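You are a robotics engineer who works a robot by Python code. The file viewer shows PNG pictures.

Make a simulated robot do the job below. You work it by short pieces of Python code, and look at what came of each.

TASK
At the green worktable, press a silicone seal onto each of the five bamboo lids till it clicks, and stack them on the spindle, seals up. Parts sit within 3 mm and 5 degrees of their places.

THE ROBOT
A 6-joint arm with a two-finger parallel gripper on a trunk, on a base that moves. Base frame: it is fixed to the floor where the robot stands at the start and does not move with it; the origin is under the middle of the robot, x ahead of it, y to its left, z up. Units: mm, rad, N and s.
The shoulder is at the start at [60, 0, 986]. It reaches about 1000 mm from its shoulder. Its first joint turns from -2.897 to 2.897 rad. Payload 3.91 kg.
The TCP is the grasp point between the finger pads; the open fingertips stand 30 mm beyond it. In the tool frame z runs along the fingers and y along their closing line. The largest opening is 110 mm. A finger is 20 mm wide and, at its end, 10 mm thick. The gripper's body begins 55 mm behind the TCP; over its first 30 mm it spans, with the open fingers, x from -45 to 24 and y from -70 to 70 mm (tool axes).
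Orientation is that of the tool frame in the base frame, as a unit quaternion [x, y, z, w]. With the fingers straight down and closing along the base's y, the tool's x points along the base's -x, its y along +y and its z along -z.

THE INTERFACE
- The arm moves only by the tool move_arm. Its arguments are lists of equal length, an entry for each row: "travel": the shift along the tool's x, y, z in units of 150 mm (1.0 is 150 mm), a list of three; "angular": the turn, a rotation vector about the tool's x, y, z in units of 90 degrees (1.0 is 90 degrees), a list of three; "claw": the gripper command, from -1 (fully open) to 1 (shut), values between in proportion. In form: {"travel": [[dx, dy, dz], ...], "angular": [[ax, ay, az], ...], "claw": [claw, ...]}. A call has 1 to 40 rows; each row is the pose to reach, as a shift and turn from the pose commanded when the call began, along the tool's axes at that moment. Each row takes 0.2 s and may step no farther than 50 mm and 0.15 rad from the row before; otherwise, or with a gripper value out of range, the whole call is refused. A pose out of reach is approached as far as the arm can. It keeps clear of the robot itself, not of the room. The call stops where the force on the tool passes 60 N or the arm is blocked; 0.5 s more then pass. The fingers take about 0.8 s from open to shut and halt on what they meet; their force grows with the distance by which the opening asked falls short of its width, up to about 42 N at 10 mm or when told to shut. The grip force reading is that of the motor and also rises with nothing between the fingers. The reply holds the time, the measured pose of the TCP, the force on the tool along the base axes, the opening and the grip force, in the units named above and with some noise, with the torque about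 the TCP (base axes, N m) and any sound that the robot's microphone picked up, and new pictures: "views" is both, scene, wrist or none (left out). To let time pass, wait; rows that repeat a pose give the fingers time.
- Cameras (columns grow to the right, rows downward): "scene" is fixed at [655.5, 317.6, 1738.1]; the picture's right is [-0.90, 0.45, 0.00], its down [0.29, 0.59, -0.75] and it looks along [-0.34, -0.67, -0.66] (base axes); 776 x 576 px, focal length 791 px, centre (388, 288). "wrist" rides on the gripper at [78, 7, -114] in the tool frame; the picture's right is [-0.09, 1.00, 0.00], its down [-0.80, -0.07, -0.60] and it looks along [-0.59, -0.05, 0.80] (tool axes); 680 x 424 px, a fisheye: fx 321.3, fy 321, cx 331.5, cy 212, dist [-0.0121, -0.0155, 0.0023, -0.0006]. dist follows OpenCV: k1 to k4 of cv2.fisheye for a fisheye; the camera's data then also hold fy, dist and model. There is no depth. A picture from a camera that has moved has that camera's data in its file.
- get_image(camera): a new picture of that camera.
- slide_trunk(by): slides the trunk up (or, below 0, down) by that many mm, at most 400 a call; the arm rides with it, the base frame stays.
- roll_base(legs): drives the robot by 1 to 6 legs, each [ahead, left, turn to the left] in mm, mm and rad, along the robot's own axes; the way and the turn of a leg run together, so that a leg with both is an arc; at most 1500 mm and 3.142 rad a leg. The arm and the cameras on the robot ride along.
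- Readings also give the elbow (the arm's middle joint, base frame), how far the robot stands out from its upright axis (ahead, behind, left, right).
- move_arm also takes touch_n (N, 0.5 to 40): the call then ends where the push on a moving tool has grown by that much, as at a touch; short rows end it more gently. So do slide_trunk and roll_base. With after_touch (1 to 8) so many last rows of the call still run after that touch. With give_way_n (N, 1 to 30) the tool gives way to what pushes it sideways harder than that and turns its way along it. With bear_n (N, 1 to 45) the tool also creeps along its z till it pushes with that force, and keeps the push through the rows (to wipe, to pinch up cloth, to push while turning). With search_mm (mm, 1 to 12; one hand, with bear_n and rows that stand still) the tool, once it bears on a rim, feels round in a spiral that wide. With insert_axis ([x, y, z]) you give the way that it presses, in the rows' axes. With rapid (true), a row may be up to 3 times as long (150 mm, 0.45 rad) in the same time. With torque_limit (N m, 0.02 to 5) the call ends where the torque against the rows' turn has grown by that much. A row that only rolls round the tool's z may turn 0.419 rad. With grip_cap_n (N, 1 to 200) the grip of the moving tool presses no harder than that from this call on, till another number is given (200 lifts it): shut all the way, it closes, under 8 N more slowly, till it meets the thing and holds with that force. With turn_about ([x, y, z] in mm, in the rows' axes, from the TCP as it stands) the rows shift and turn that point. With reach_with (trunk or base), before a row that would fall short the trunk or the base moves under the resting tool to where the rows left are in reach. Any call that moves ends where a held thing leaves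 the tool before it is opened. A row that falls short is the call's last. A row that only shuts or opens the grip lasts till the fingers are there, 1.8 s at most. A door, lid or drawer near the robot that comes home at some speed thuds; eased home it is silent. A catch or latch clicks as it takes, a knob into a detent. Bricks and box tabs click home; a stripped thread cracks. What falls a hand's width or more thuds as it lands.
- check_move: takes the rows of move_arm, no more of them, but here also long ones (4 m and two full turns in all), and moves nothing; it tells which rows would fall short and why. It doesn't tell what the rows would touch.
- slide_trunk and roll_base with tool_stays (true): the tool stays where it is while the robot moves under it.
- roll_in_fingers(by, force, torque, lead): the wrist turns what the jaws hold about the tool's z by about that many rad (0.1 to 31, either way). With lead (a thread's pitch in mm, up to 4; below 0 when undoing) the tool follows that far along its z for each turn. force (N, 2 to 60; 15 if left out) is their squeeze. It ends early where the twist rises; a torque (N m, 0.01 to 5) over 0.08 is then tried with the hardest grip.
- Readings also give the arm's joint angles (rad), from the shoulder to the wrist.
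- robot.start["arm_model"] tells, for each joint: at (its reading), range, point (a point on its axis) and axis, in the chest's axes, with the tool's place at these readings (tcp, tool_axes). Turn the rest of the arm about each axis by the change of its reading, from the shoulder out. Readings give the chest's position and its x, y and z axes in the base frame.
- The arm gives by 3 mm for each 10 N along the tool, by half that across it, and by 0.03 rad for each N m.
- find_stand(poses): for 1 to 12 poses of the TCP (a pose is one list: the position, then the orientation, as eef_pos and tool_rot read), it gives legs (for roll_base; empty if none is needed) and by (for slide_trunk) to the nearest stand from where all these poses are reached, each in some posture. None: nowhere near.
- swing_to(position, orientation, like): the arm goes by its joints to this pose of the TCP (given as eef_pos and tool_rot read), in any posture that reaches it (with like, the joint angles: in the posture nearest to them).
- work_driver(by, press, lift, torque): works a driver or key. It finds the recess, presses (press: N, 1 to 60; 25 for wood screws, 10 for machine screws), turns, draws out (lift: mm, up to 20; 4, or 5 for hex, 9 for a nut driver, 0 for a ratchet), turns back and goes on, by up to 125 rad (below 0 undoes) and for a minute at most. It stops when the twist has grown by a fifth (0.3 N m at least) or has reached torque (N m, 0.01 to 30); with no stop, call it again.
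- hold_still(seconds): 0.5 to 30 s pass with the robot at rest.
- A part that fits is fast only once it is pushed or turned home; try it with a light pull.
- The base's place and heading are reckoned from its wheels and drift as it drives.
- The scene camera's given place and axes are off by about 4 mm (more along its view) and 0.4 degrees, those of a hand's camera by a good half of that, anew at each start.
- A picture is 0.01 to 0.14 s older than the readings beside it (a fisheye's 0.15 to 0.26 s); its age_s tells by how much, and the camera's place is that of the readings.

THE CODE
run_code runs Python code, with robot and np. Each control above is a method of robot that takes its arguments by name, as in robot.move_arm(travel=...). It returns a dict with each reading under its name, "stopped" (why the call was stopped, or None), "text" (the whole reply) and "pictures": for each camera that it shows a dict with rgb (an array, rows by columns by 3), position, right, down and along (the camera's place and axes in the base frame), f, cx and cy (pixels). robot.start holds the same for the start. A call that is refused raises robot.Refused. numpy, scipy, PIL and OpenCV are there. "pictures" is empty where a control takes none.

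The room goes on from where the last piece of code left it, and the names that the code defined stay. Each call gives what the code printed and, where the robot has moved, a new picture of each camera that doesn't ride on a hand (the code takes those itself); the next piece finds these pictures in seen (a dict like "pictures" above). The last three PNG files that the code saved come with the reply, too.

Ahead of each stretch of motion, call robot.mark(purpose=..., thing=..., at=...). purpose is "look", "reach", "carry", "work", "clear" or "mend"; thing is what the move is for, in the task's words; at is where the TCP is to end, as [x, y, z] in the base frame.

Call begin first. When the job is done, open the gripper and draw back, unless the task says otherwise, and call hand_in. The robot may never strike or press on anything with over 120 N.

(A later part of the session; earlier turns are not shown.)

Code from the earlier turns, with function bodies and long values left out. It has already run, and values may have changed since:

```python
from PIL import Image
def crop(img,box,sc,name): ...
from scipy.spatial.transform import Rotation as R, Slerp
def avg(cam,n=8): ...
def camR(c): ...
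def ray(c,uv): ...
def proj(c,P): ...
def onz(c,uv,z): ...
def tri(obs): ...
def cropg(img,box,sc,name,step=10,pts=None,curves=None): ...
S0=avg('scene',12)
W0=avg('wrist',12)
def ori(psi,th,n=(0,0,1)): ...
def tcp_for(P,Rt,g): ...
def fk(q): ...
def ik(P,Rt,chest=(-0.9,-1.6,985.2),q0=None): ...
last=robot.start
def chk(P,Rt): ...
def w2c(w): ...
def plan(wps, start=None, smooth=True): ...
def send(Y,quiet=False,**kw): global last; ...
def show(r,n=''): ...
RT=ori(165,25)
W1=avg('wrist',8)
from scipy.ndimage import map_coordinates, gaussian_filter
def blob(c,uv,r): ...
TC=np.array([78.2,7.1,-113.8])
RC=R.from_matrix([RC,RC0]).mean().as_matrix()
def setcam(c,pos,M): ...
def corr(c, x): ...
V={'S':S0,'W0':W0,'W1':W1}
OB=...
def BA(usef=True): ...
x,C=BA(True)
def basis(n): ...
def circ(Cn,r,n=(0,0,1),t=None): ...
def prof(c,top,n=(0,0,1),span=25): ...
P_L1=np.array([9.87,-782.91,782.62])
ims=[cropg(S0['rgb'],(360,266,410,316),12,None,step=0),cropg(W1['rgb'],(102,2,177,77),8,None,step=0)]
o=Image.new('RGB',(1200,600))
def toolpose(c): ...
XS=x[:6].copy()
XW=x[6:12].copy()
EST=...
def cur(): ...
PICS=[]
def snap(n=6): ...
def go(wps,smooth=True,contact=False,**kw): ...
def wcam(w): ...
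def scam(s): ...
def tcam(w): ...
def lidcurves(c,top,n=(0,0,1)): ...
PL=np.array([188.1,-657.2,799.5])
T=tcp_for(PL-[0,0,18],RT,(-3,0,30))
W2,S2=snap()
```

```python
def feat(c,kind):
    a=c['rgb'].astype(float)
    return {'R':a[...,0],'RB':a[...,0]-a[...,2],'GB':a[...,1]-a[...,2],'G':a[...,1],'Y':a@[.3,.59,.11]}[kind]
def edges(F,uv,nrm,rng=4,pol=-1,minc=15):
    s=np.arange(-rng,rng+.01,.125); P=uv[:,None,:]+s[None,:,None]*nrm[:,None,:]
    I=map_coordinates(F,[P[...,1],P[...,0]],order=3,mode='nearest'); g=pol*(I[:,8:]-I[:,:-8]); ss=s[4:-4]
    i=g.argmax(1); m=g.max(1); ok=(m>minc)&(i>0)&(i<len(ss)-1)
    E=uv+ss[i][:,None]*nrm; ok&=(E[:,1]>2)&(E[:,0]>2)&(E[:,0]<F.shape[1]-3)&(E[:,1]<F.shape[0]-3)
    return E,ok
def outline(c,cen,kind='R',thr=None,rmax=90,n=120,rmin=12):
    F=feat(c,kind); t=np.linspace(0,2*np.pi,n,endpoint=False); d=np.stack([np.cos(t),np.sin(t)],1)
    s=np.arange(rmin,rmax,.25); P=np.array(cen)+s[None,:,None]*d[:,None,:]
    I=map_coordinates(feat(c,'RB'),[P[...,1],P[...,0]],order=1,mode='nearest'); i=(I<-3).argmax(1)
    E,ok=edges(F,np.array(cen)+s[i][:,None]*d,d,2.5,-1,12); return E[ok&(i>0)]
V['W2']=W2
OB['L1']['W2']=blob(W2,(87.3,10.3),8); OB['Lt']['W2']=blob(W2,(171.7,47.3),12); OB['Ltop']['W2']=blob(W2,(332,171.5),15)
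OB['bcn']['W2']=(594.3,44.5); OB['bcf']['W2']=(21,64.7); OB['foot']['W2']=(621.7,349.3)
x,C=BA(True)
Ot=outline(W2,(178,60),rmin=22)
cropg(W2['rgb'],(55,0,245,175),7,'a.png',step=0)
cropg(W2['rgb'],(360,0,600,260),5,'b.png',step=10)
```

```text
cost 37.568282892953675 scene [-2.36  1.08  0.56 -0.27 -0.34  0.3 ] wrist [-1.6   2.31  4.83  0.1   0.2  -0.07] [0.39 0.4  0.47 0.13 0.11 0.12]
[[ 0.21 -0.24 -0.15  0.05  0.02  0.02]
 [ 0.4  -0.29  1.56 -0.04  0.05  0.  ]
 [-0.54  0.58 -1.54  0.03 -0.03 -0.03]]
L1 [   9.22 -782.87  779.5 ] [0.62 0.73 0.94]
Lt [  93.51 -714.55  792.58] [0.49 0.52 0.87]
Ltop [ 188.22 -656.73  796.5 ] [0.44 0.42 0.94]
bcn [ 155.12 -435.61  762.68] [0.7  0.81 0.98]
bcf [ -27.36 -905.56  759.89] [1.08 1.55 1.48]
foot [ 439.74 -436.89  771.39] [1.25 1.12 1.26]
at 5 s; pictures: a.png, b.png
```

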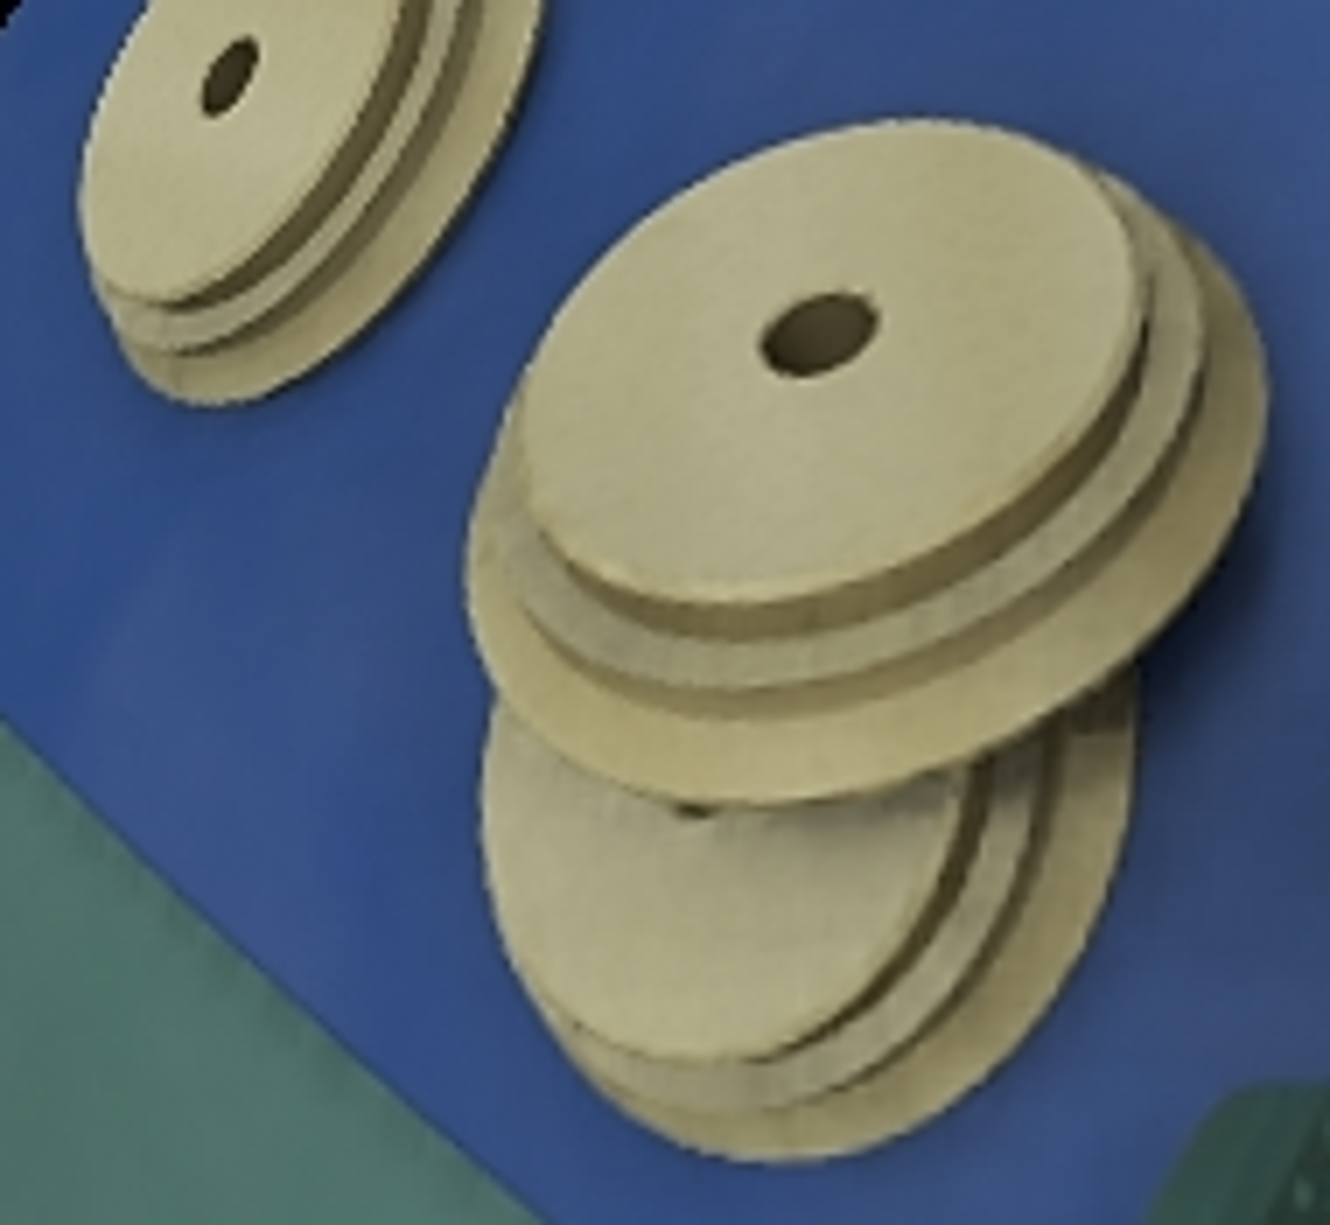

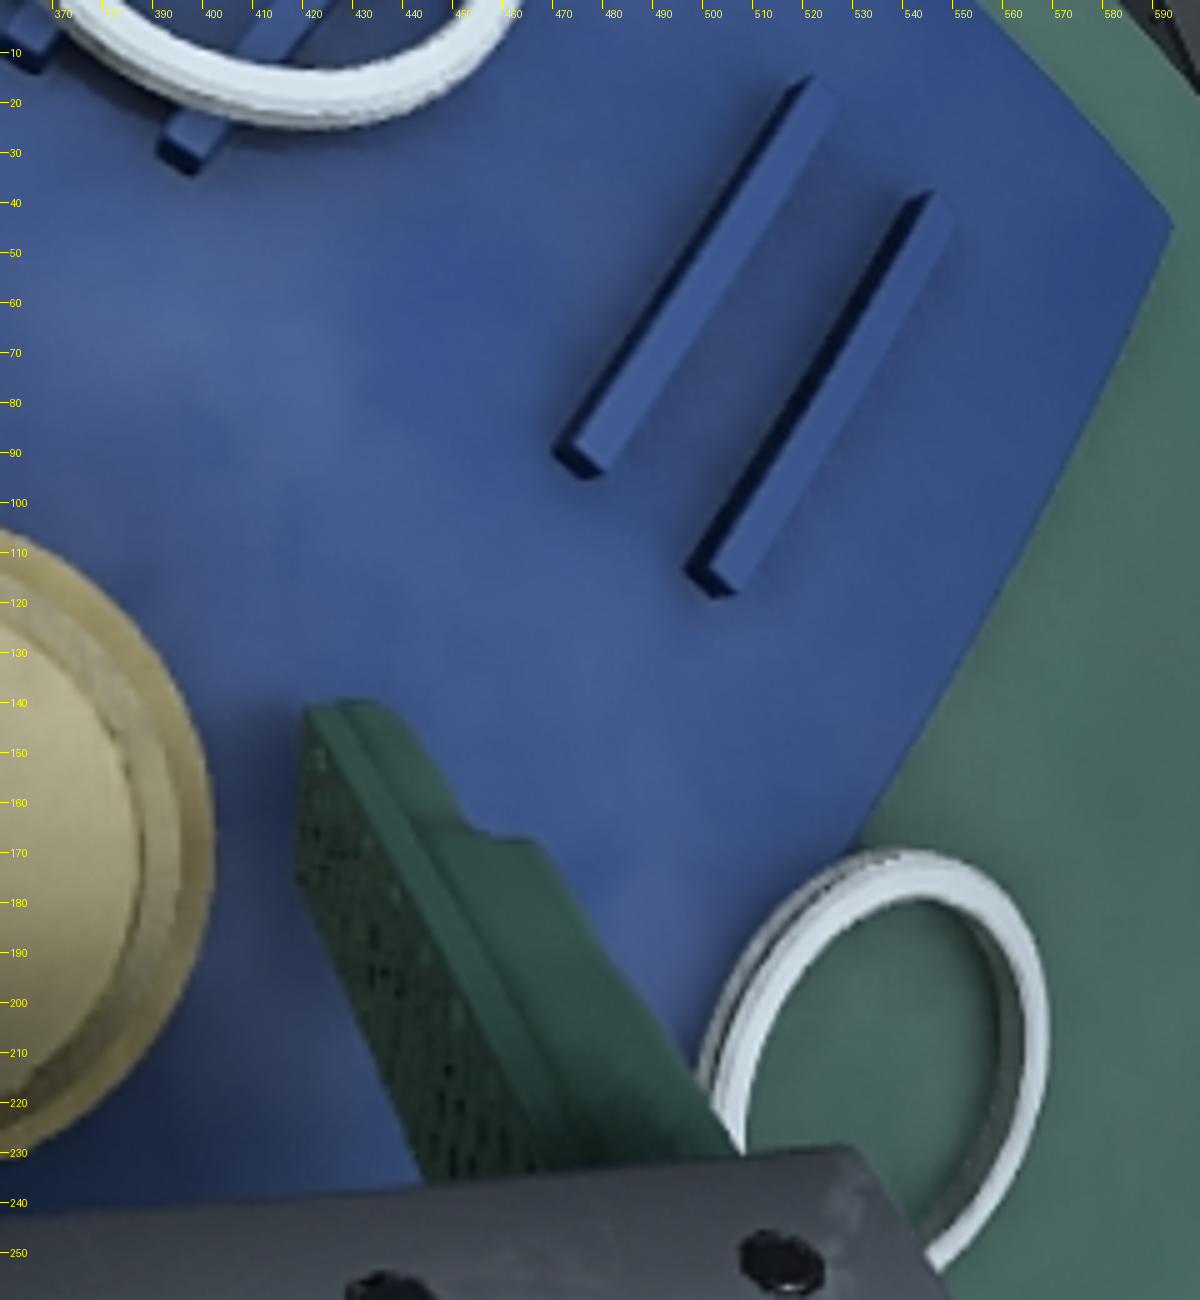

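```python
Wa=avg('wrist',4); print(Wa['position'],W2['position'],blob(Wa,(171.7,47.3),12),blob(W2,(171.7,47.3),12))
r=robot.hold_still(seconds=0.5); print(r['text'])
Wb=avg('wrist',6); print(Wb['position'],blob(Wb,(171.7,47.3),12),blob(Wb,(332,171.5),15),blob(W2,(332,171.5),15)); print(toolpose(Wb)[0],T)
```

```text
[ 176.3 -645.5  946.4] [ 176.3 -645.5  946.4] [171.49  47.35] [171.5   47.35]
time: 5.3
eef_pos: [196.3, -657.9, 810.7]
tool_rot: [0.129, 0.968, 0.029, -0.212]
contact_force: [-0.7, 0.8, -0.3]
mean force: [-0.46, -0.09, 0.22]
wrist_torque: [0.01, -0.01, 0.01]
width: 86.2
gripper_force: 0.0
joint angles: [1.173, 1.248, 0.0, 0.737, -0.339, 1.44, -0.815]
elbow: [212.9, -360.1, 1169.3]
trunk travel left (down, up): [-401.0, 139.0]
robot x, y, heading: [1.3, 2.4, -0.003]
stands out: [390.0, 280.0, 280.0, 733.0]
chest position: [0.5, -2.6, 985.6]
chest axes: [[1.0, 0.0, -0.0004], [0.0, 1.0, 0.0025], [0.0004, -0.0025, 1.0]]
[ 176.3 -645.5  946.9] [167.23  46.12] [331.42 173.61] [332.45 171.99]
[ 196.91 -658.08  810.76] [ 197.72 -659.78  809.96]
at 5 s; pictures: scene
```

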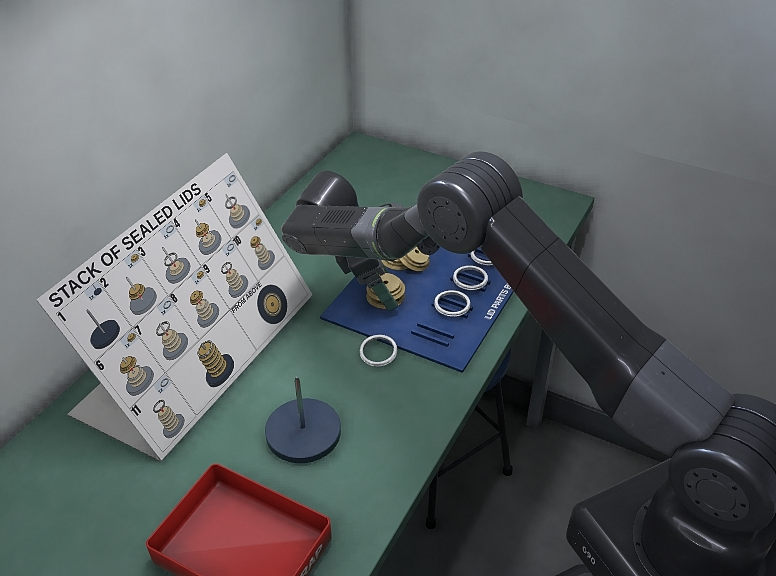

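```python
last=r
W2=Wb; W2['r']=r; EST[:]=[(np.array(r['eef_pos'])+toolpose(W2)[0])/2,R.concatenate([R.from_quat(r['tool_rot']),toolpose(W2)[1]]).mean()]; W2['est']=cur()
S2=avg('scene',6)
def corner(c,P,dirs,L=(6,60),cam=None):
    # board corner from two edge lines (blue -> not blue), returned as a pixel
    cam=cam or c; F=c['rgb'].astype(float); F=F[...,2]-F[...,1]; Ns=[]
    for d,o in (dirs,dirs[::-1]):
        Q=np.array(P)+np.linspace(*L,25)[:,None]*d; uv=proj(cam,Q); tg=proj(cam,Q+d)-uv; tg/=np.linalg.norm(tg,axis=1)[:,None]
        nr=np.stack([tg[:,1],-tg[:,0]],1); nr*=np.sign(((proj(cam,Q-o)-uv)*nr).sum(1))[:,None]
        E,ok=edges(F,uv,nr,7,-1,6); D=ray(cam,E[ok])
        for _ in range(3):
            N=np.linalg.svd(D)[2][-1]; e=abs(D@N); D=D[e<max(2.5*np.median(e),3e-4)]
        Ns.append(N)
    d=np.cross(*Ns); d*=np.sign(d@(np.array(P)-cam['position'])); return proj(cam,cam['position']+100*d/np.linalg.norm(d))[0]
az=np.radians(34.8); eL=np.array([np.cos(az),np.sin(az),0]); eS=np.array([-np.sin(az),np.cos(az),0])
V['W2']=W2; c2=corr(W2,XW)
for k,P,rr in [('L1',(9.9,-782.9,782.6),8),('Lt',(93.8,-714.8,795.8),12),('Ltop',PL,15)]:
    uv=proj(c2,P)[0]
    if uv[1]>rr+1: OB[k]['W2']=blob(W2,uv,rr); print(k,uv,OB[k]['W2'])
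    else: OB[k].pop('W2')
for v in V:
    cam=corr(V[v],XS if v=='S' else XW)
    for k,P,dirs in [('bcn',(154.8,-437.5,765),(-eL,-eS)),('bcf',(-26.7,-905.2,763.5),(eL,eS))]:
        uv=corner(V[v],P,dirs,cam=cam); print(v,k,uv,OB[k][v]); OB[k][v]=uv
OB['foot'].pop('W2')
x,C=BA(False); x,C=BA(True)
cropg(W2['rgb'],(560,270,680,424),7,'a.png')
cropg(W2['rgb'],(210,70,460,250),5,'b.png',curves=lidcurves(wcam(W2),PL))
```

```text
L1 [83.29  9.88] [83.57  9.55]
Lt [166.17  46.19] [167.23  46.12]
Ltop [329.65 173.2 ] [331.42 173.61]
S bcn [461.38 372.  ] (462.3, 369.0)
S bcf [423.8  196.67] (424.3, 196.6)
W0 bcn [364.56 172.25] (363.8, 172.6)
W0 bcf [ 76.16 112.52] (76.8, 111.5)
W1 bcn [552.22  63.24] (551.6, 63)
W1 bcf [58.77 75.1 ] (59.3, 74.5)
W2 bcn [597.47  43.34] (594.3, 44.5)
W2 bcf [17.23 64.35] (21, 64.7)
cost 8.436380559822313 scene [-2.04 -3.18  3.41 -0.34 -0.3   0.01] wrist [ 0.86  1.01  3.1  -0.18  0.05 -0.19] [2.   1.85 2.25 0.15 0.12 0.17]
[[ 0.15  0.15 -0.07 -0.02  0.04 -0.05]
 [ 0.35  0.06 -0.01  0.01 -0.01  0.01]
 [-0.46 -0.16  0.16 -0.02 -0.02  0.01]]
L1 [  10.16 -780.6   784.21] [1.62 2.21 2.14]
Lt [  93.96 -712.41  797.33] [1.71 2.11 2.13]
Ltop [ 188.09 -654.78  801.32] [1.8  2.09 2.21]
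bcn [ 155.05 -433.17  764.82] [1.95 2.22 2.2 ]
bcf [ -24.83 -901.83  767.01] [1.79 2.66 2.43]
foot [ 437.59 -435.98  775.62] [2.32 2.47 2.62]
cost 25.798594706090753 scene [-2.59 -3.39  4.9  -0.34 -0.32  0.1 ] wrist [-0.98  1.61  4.85 -0.15  0.01 -0.12] [0.39 0.4  0.47 0.13 0.11 0.12]
[[ 0.14 -0.02 -0.07  0.01  0.04 -0.04]
 [ 0.39  0.14 -0.02  0.01 -0.01  0.01]
 [-0.44 -0.1   0.1  -0.02 -0.02  0.01]]
L1 [  10.34 -782.39  783.08] [0.62 0.73 0.93]
Lt [  94.18 -714.35  796.16] [0.49 0.52 0.86]
Ltop [ 188.26 -656.91  800.1 ] [0.44 0.41 0.93]
bcn [ 155.52 -435.35  763.4 ] [0.7  0.81 0.98]
bcf [ -24.81 -903.51  765.92] [1.06 1.53 1.45]
foot [ 437.93 -438.57  774.03] [1.25 1.18 1.36]
at 5 s; pictures: a.png, b.png
```

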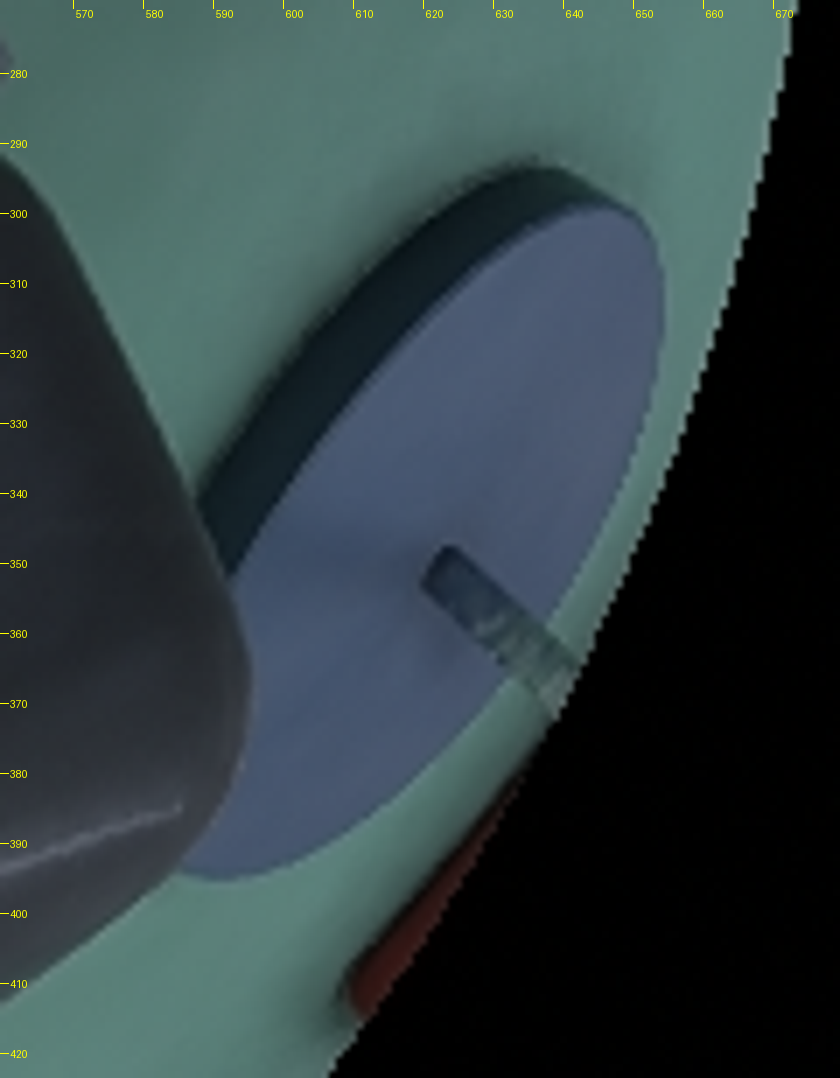

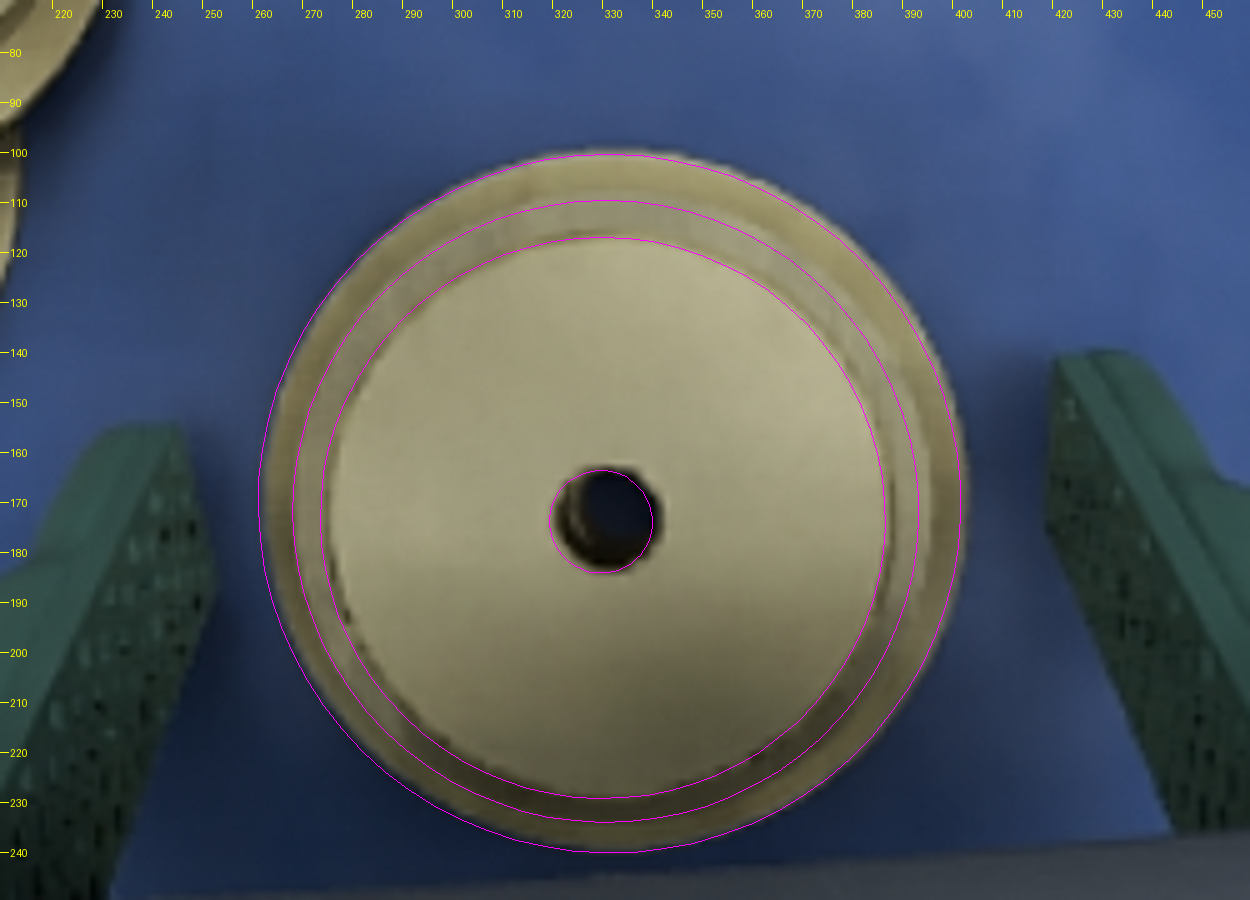

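```python
OB['bcn']['S']=(461.8,369.3); OB['foot']['W2']=(622.8,351)
x,C=BA(True); XS=x[:6].copy(); XW=x[6:12].copy()
def grip(w,n=1,**kw):
    Y=np.zeros((n,7)); Y[:,6]=w2c(w); return send(Y,**kw)
grip(0,grip_cap_n=30)
W3,S3=snap()
cropg(W3['rgb'],(210,70,460,250),5,'b.png',curves=lidcurves(wcam(W3),np.array([188.26,-656.91,800.1])))
```

```text
cost 22.07436400962976 scene [-1.33 -0.38  1.39 -0.24 -0.38  0.29] wrist [-1.22  1.7   4.86 -0.11  0.08 -0.09] [0.39 0.4  0.47 0.13 0.11 0.12]
[[ 0.02  0.02 -0.02  0.01  0.   -0.02]
 [ 0.38  0.12 -0.06  0.01 -0.    0.01]
 [-0.39 -0.14  0.08 -0.01  0.01  0.  ]]
L1 [  10.15 -782.35  782.73] [0.62 0.73 0.93]
Lt [  94.02 -714.34  795.82] [0.49 0.52 0.86]
Ltop [ 188.27 -656.86  799.6 ] [0.44 0.41 0.93]
bcn [ 155.37 -436.14  764.97] [0.7  0.8  0.98]
bcf [ -25.05 -903.51  765.44] [1.06 1.53 1.45]
foot [ 439.03 -437.88  773.6 ] [1.24 1.12 1.25]
1 rows: time: 6.5 | eef_pos: [196.5, -657.4, 810.2] | tool_rot: [0.129, 0.968, 0.027, -0.214] | contact_force: [0.2, 0.0, -0.1] | mean force: [-0.03, 0.0, -0.43] | wrist_torque: [-0.04, 0.01, 0.0] | width: 68.3 | gripper_force: 28.2 | joints allow a turn about the tool's z of: [3.84, -2.094]
at 7 s; pictures: scene, b.png
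```

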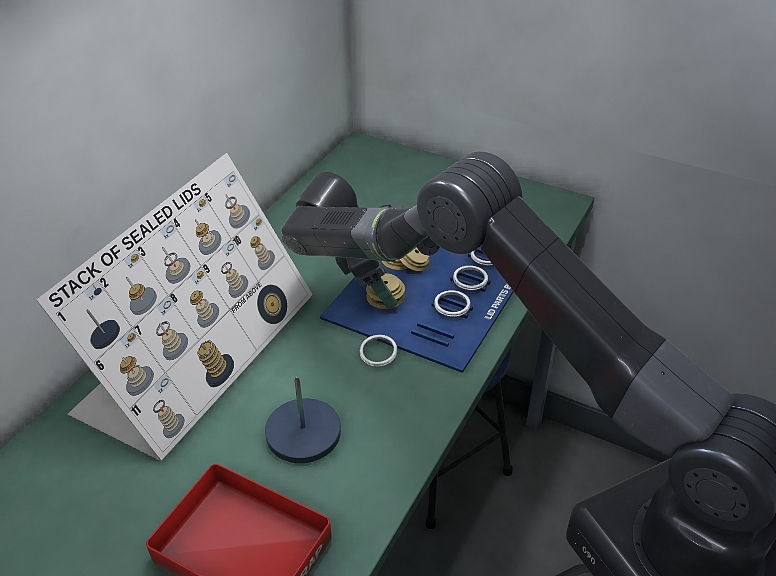

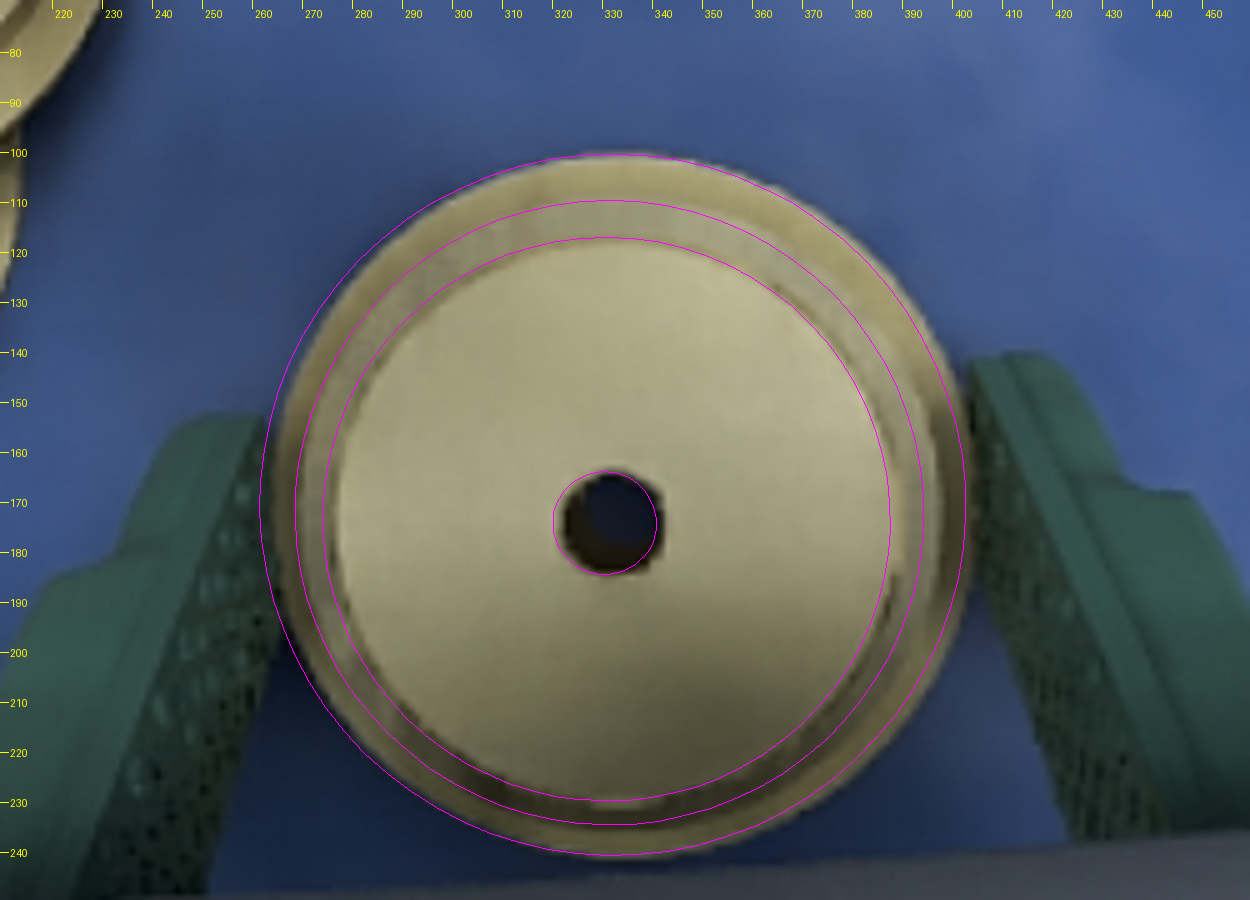

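```python
_plan=plan
def go(wps,smooth=True,contact=False,still=0,**kw):
    Y=plan(wps,None,smooth)
    if still: Y=np.vstack([Y]+[Y[-1:]]*still)
    r=send(Y,**kw)
    c=robot.get_image(camera='wrist')['pictures']['wrist']; pc,rc=toolpose(c)
    pm=(np.array(r['eef_pos'])+pc)/2; rm=R.concatenate([R.from_quat(r['tool_rot']),rc]).mean()
    pt,rt=np.array(wps[-1][0],float),wps[-1][1]
    print('   off: eef',np.array(r['eef_pos'])-pt,'cam',pc-pt,'deg',np.degrees((rm*rt.inv()).as_rotvec()))
    if r['stopped']: EST[:]=[pm,rm]
    elif contact: EST[:]=[pt,rt]
    else: EST[:]=[pm,rm]
    return r
def snap(n=6):
    w=avg('wrist',n); s=avg('scene',n); w['r']=last; pc,rc=toolpose(w)
    w['est']=((np.array(last['eef_pos'])+pc)/2,R.concatenate([R.from_quat(last['tool_rot']),rc]).mean()); PICS.append((w,s)); return w,s
c=wcam(W3); top=onz(c,blob(W3,(332.5,174),15),799.6)[0]; p,r=cur()
gB=r.inv().apply(top-[0,0,17]-p); nB=r.inv().apply([0,0,1]); print(top,gB,nB)
SP=np.array([439.0,-437.9,773.6])
robot.mark(purpose='carry',thing='first bamboo lid onto the spindle',at=tcp_for(SP+[0,0,4],RT,gB).tolist())
T=tcp_for(SP+[5,-52,127],RT,gB)
go([(p+[0,0,35],RT,None,22),(p+(T-p)*[.45,.45,.95],RT,None,42),(T,RT,None,38)],still=1)
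W4,S4=snap()
c=wcam(W4)
cropg(W4['rgb'],(230,50,490,250),5,'a.png',curves=[proj(c,circ(SP,58)),proj(c,[SP,SP+[0,0,113]])])
cropg(S4['rgb'],(230,290,370,470),6,'b.png')
cropg(W4['rgb'],(0,0,680,424),2,'c.png',step=20)
```

```text
[ 188.9  -656.29  799.6 ] [-4.63 -0.43 28.85] [ 0.42  0.   -0.91]
13 rows: time: 9.7 | eef_pos: [452.0, -491.6, 926.1] | tool_rot: [0.126, 0.968, 0.027, -0.217] | contact_force: [0.0, -0.1, 0.2] | wrist_torque: [0.01, 0.0, -0.03] | width: 68.3 | gripper_force: 28.5 | joints allow a turn about the tool's z of: [3.316, -2.443]
   off: eef [ 0.17 -0.05 -2.6 ] cam [ 0.64 -0.63 -2.57] deg [-0.09  0.29  0.18]
at 10 s; pictures: scene, a.png, b.png, c.png
```

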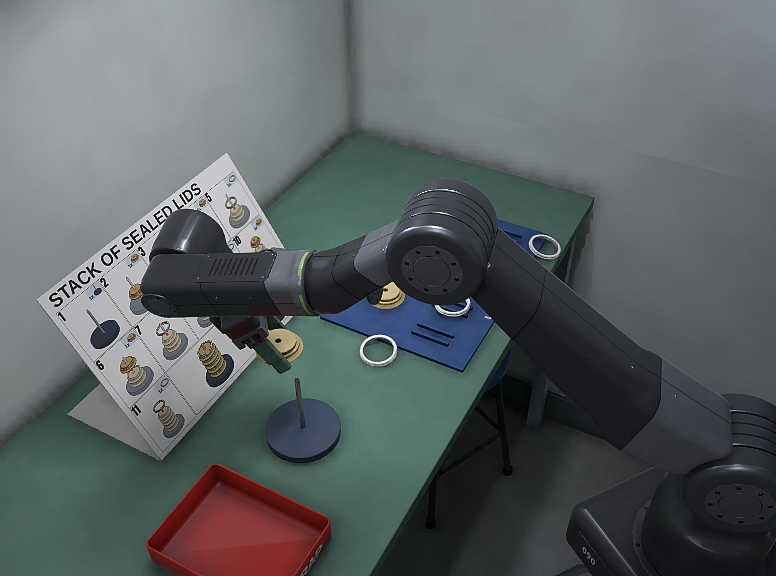

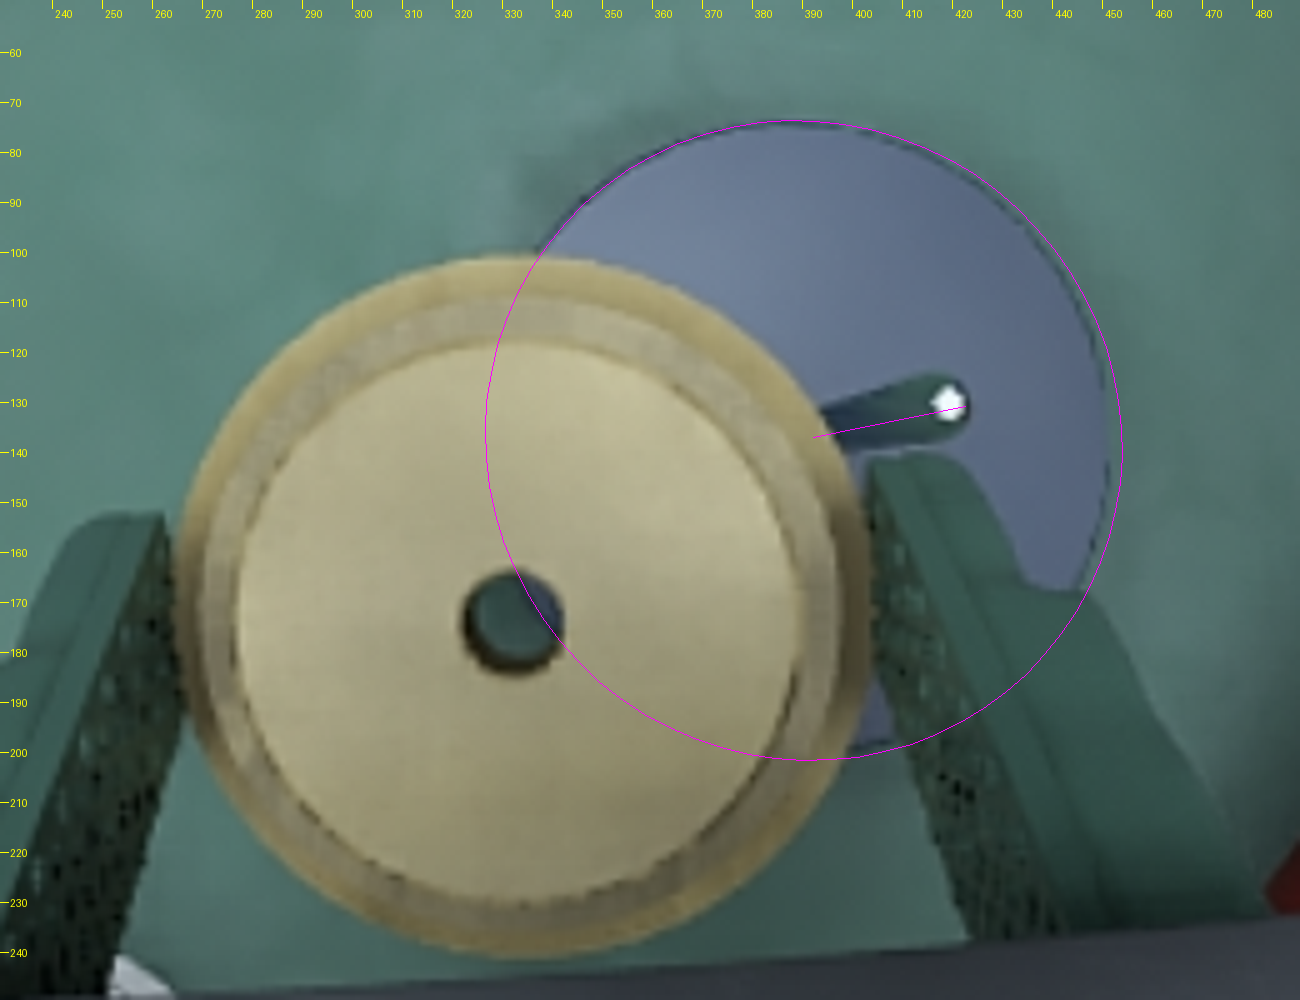

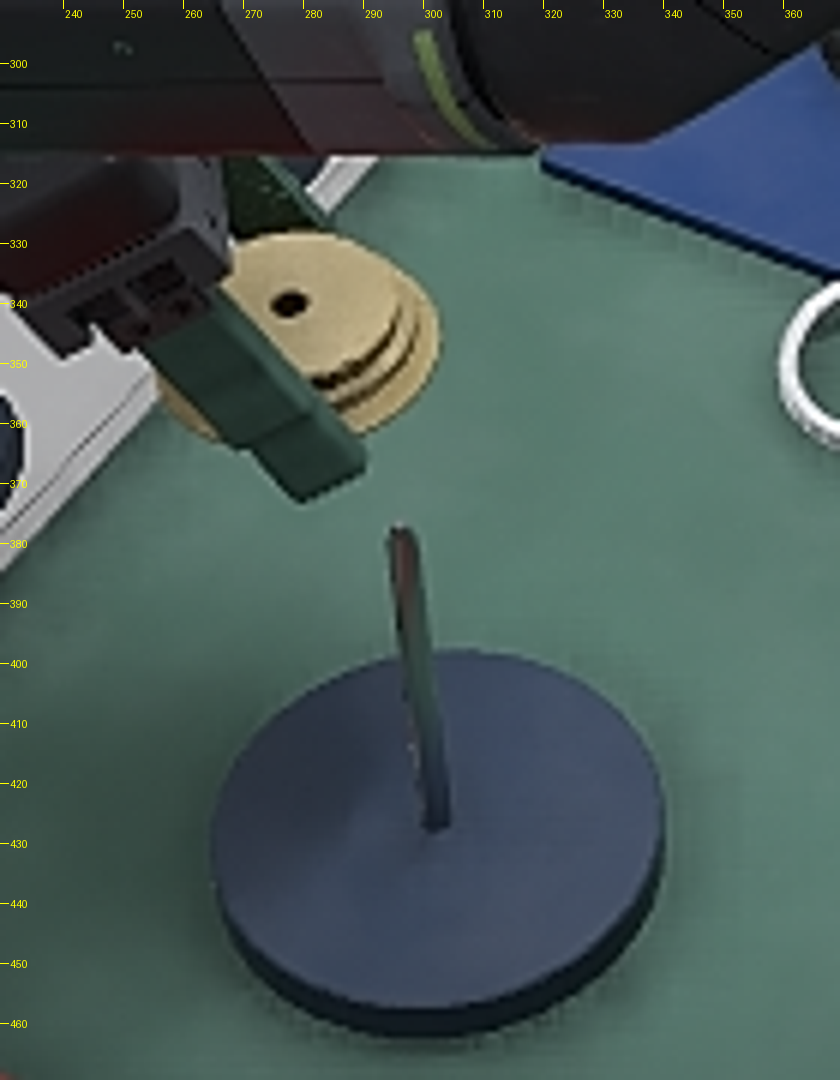

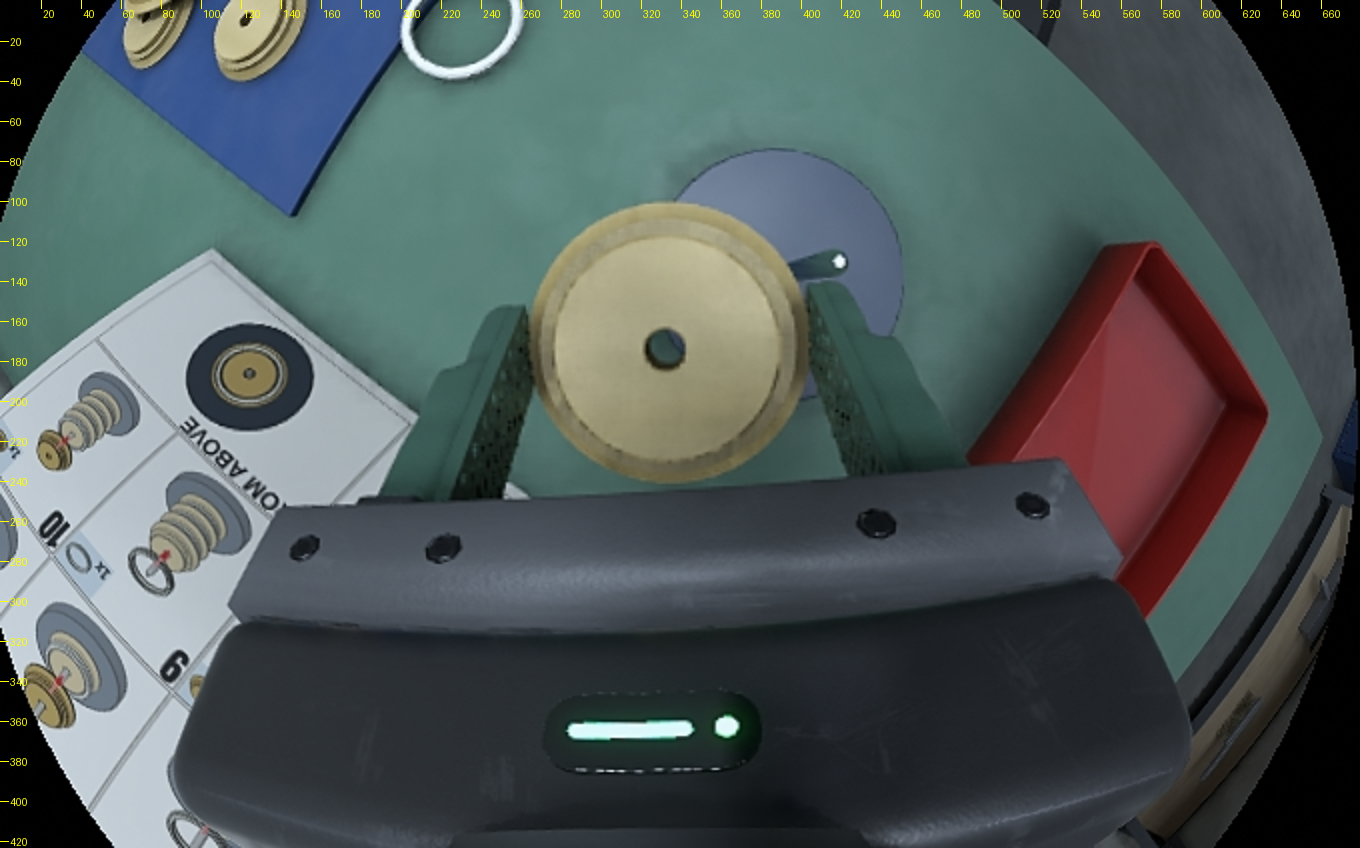

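```python
def bright(c,uv,r=6):
    d=dict(c); d['rgb']=255-c['rgb']; return blob(d,uv,r)
V['W4']=W4
OB['tip']={'S':(296.0,376.7),'W4':bright(W4,(419.2,130.1))}
OB['Lheld']={'S':blob(S4,(277.6,340),5.5),'W4':(332.3,173.9)}
OB['Llow']={'S':blob(S4,proj(scam(S4),(188.3,-657,782.6))[0],5),'W4':blob(W4,(121.8,9.8),7)}
print(OB['tip'],OB['Llow']); OB.pop('Llow')
x,C=BA(True)
print(tri([(scam(S0),OB['tip']['S']),(wcam(W4),OB['tip']['W4'])]))
print(tri([(scam(S0),OB['Lheld']['S']),(wcam(W4),OB['Lheld']['W4'])]),W4['est'][0]+W4['est'][1].apply(gB+17*nB))
```

```text
{'S': (296.0, 376.7), 'W4': array([419.5 , 130.22])} {'S': array([381.62, 288.07]), 'W4': array([122.46,   9.36])}
cost 22.093346319896156 scene [-1.47 -0.33  1.13 -0.24 -0.38  0.29] wrist [-1.22  1.7   4.86 -0.11  0.08 -0.09] [0.39 0.39 0.47 0.13 0.11 0.11]
[[ 0.03  0.02 -0.02  0.01  0.   -0.02]
 [ 0.38  0.13 -0.05  0.01 -0.    0.01]
 [-0.39 -0.13  0.09 -0.01  0.01  0.  ]
 [-0.01 -0.02 -0.01  0.   -0.   -0.  ]]
L1 [  10.14 -782.36  782.71] [0.61 0.73 0.91]
Lt [  94.02 -714.35  795.79] [0.49 0.51 0.83]
Ltop [ 188.28 -656.87  799.56] [0.41 0.41 0.88]
bcn [ 155.39 -436.12  764.93] [0.66 0.78 0.92]
bcf [ -25.06 -903.53  765.41] [1.05 1.53 1.44]
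foot [ 439.11 -437.85  773.55] [0.95 1.1  1.2 ]
tip [ 438.46 -439.34  884.64] [0.59 0.64 1.69]
Lheld [ 444.12 -490.32  916.12] [0.52 0.61 1.77]
(array([ 438.28, -439.12,  884.9 ]), [array([ 0., -0.]), array([0. , 0.1])])
(array([ 444.  , -490.05,  916.38]), [array([ 0.1, -0. ]), array([-0. ,  0.2])]) [ 444.41 -490.27  915.05]
at 10 s; pictures: none, as the robot has not moved
```

```python
XS=x[:6].copy(); XW=x[6:12].copy()
TIP=np.array([438.5,-439.2,884.5]); SP=np.array([438.5,-439.2,773.0])
p,r=cur(); T=tcp_for(TIP+[0,0,5],RT,gB)
go([(p+(T-p)*[.75,.75,0],RT,None,18),(T,RT,None,12)],still=1)
W5,S5=snap(); c=wcam(W5)
p,r=W5['est']; B=p+r.apply(gB); print('lid bottom',B)
cropg(W5['rgb'],(307,149,357,199),16,'a.png',step=5,curves=[proj(c,circ(TIP,2)),proj(c,circ(B,4.8)),proj(c,circ(B+r.apply(17*nB),4.8))])
cropg(S5['rgb'],(250,320,350,420),8,'b.png')
```

```text
7 rows: time: 11.2 | eef_pos: [446.2, -440.6, 918.7] | tool_rot: [0.126, 0.968, 0.027, -0.217] | contact_force: [-0.1, 0.0, -0.8] | wrist_torque: [-0.02, -0.02, 0.04] | width: 68.3 | gripper_force: 28.2 | joints allow a turn about the tool's z of: [3.316, -2.618]
   off: eef [-0.13  0.25  1.1 ] cam [ 0.45 -0.38  0.12] deg [-0.09  0.32  0.23]
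lid bottom [ 438.5  -439.34  890.15]
at 11 s; pictures: scene, a.png, b.png
```

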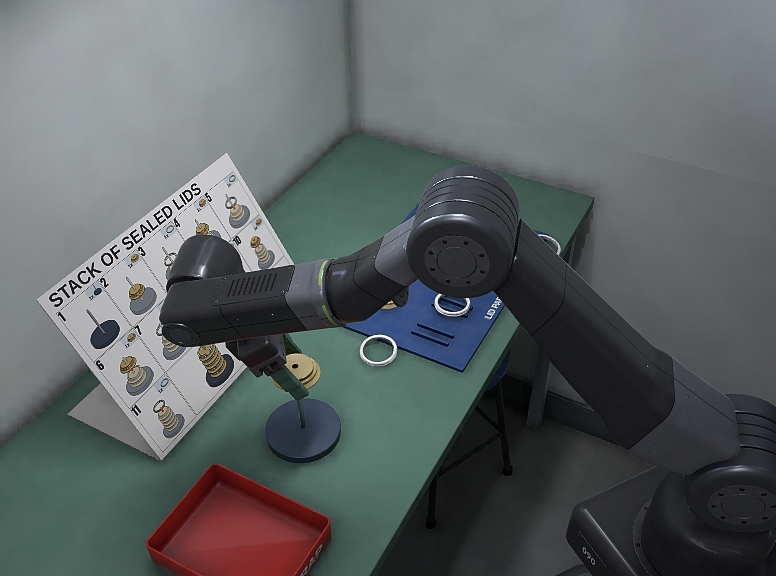

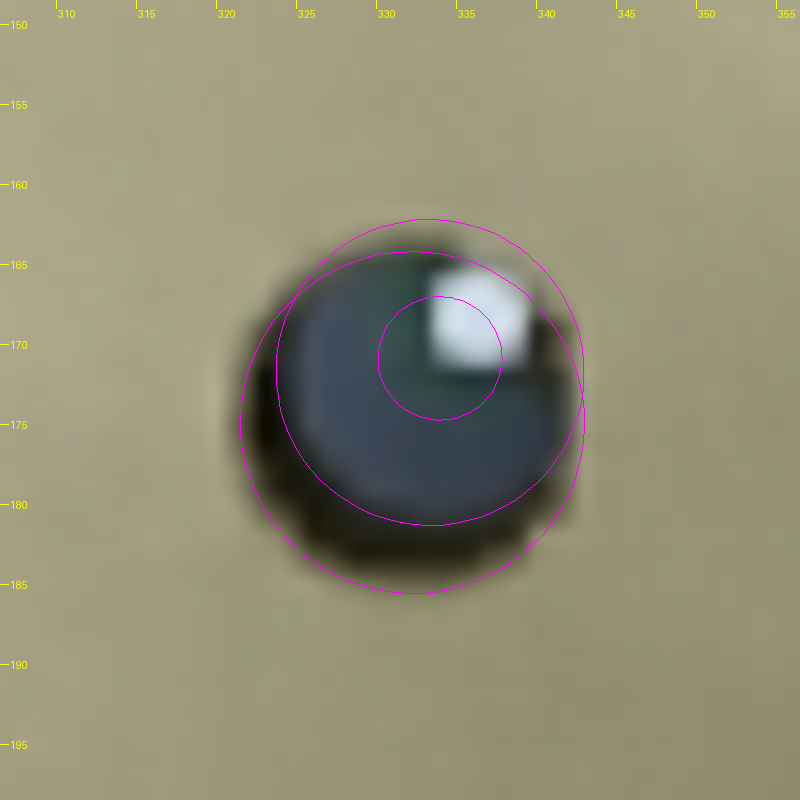

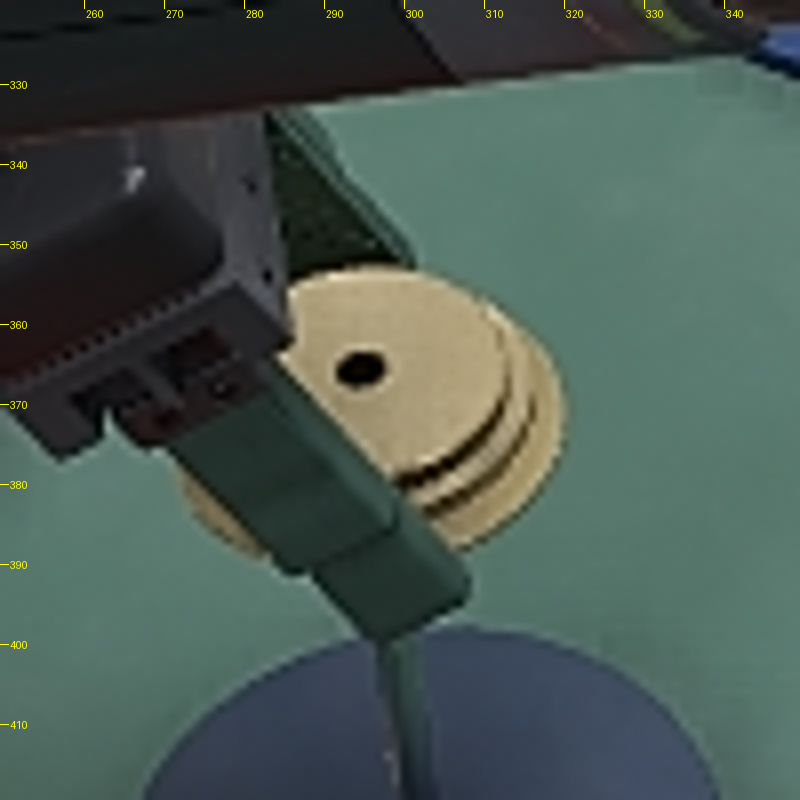

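```python
def rest(t=0.5):
    global last
    last=robot.hold_still(seconds=t); show(last); return last
rest()
W5,S5=snap(); c=wcam(W5)
p,r=W5['est']; B=p+r.apply(gB); print('lid bottom',B,toolpose(W5)[0])
cropg(W5['rgb'],(307,149,357,199),16,'a.png',step=5,curves=[proj(c,circ(TIP,2)),proj(c,circ(B,4.8)),proj(c,circ(B+r.apply(17*nB),4.8))])
```

```text
rows: time: 11.7 | eef_pos: [446.2, -440.8, 918.8] | tool_rot: [0.126, 0.968, 0.027, -0.217] | contact_force: [0.5, 0.1, -0.6] | mean force: [0.21, -0.03, -0.48] | wrist_torque: [0.01, 0.04, -0.02] | width: 68.3 | gripper_force: 28.2
lid bottom [ 438.5  -439.55  890.3 ] [ 446.79 -441.45  917.92]
at 12 s; pictures: scene, a.png
```

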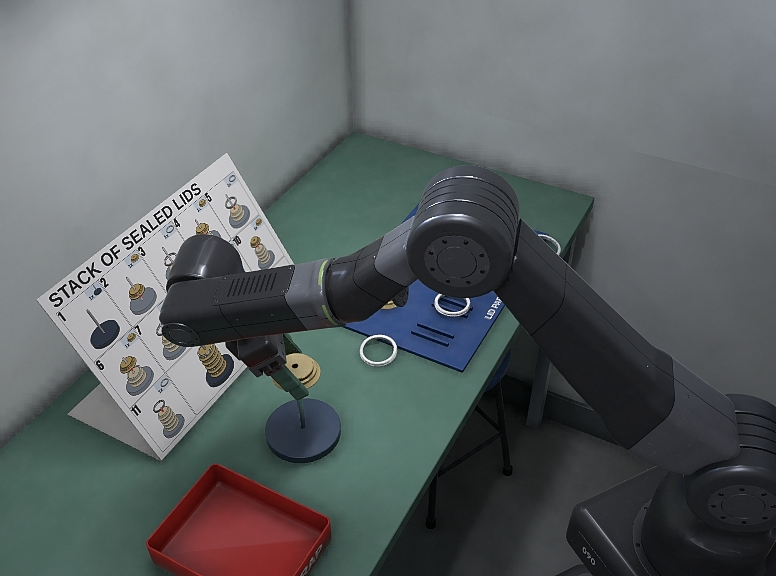

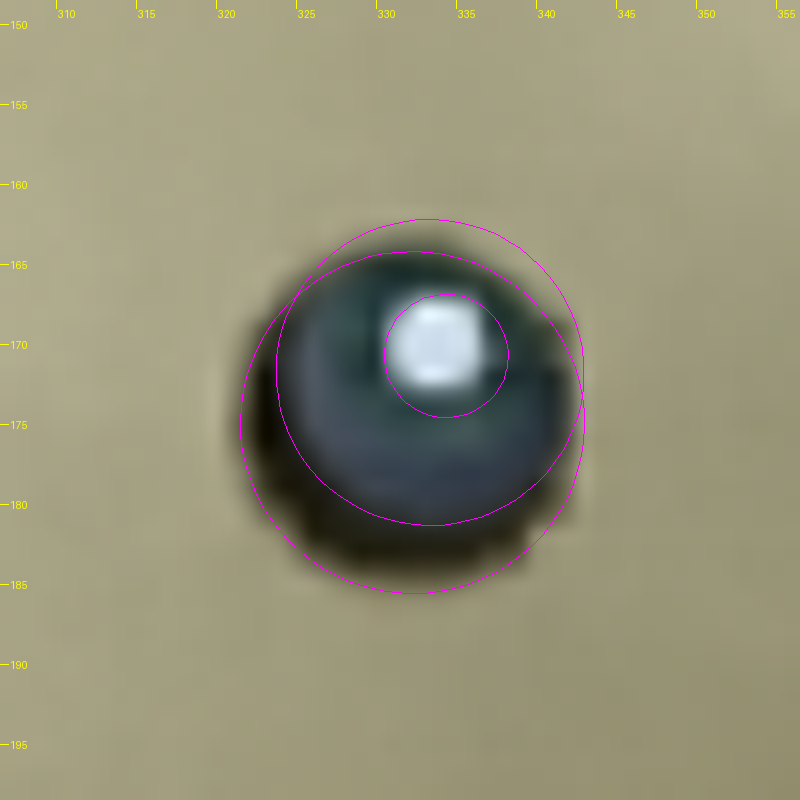

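```python
EST[:]=list(W5['est']); p,r=cur()
rr=go([(p+[0,0,-70],r,None,12)],touch_n=6,smooth=False)
W6,S6=snap(); c=wcam(W6)
p,r=W6['est']; B=p+r.apply(gB); print('lid bottom',B)
cropg(W6['rgb'],(210,50,460,290),4,'a.png')
cropg(S6['rgb'],(250,350,350,470),8,'b.png')
```

```text
6 rows: time: 15.0 | eef_pos: [446.9, -439.9, 846.6] | tool_rot: [0.125, 0.968, 0.026, -0.217] | contact_force: [0.3, -0.7, -1.4] | wrist_torque: [0.04, -0.03, 0.01] | width: 68.3 | gripper_force: 28.4 | joints allow a turn about the tool's z of: [3.316, -2.618]
   off: eef [ 0.41  1.23 -1.76] cam [ 0.64 -0.21 -0.04] deg [-0.06  0.02  0.06]
lid bottom [ 439.01 -439.08  819.4 ]
at 15 s; pictures: scene, a.png, b.png
```

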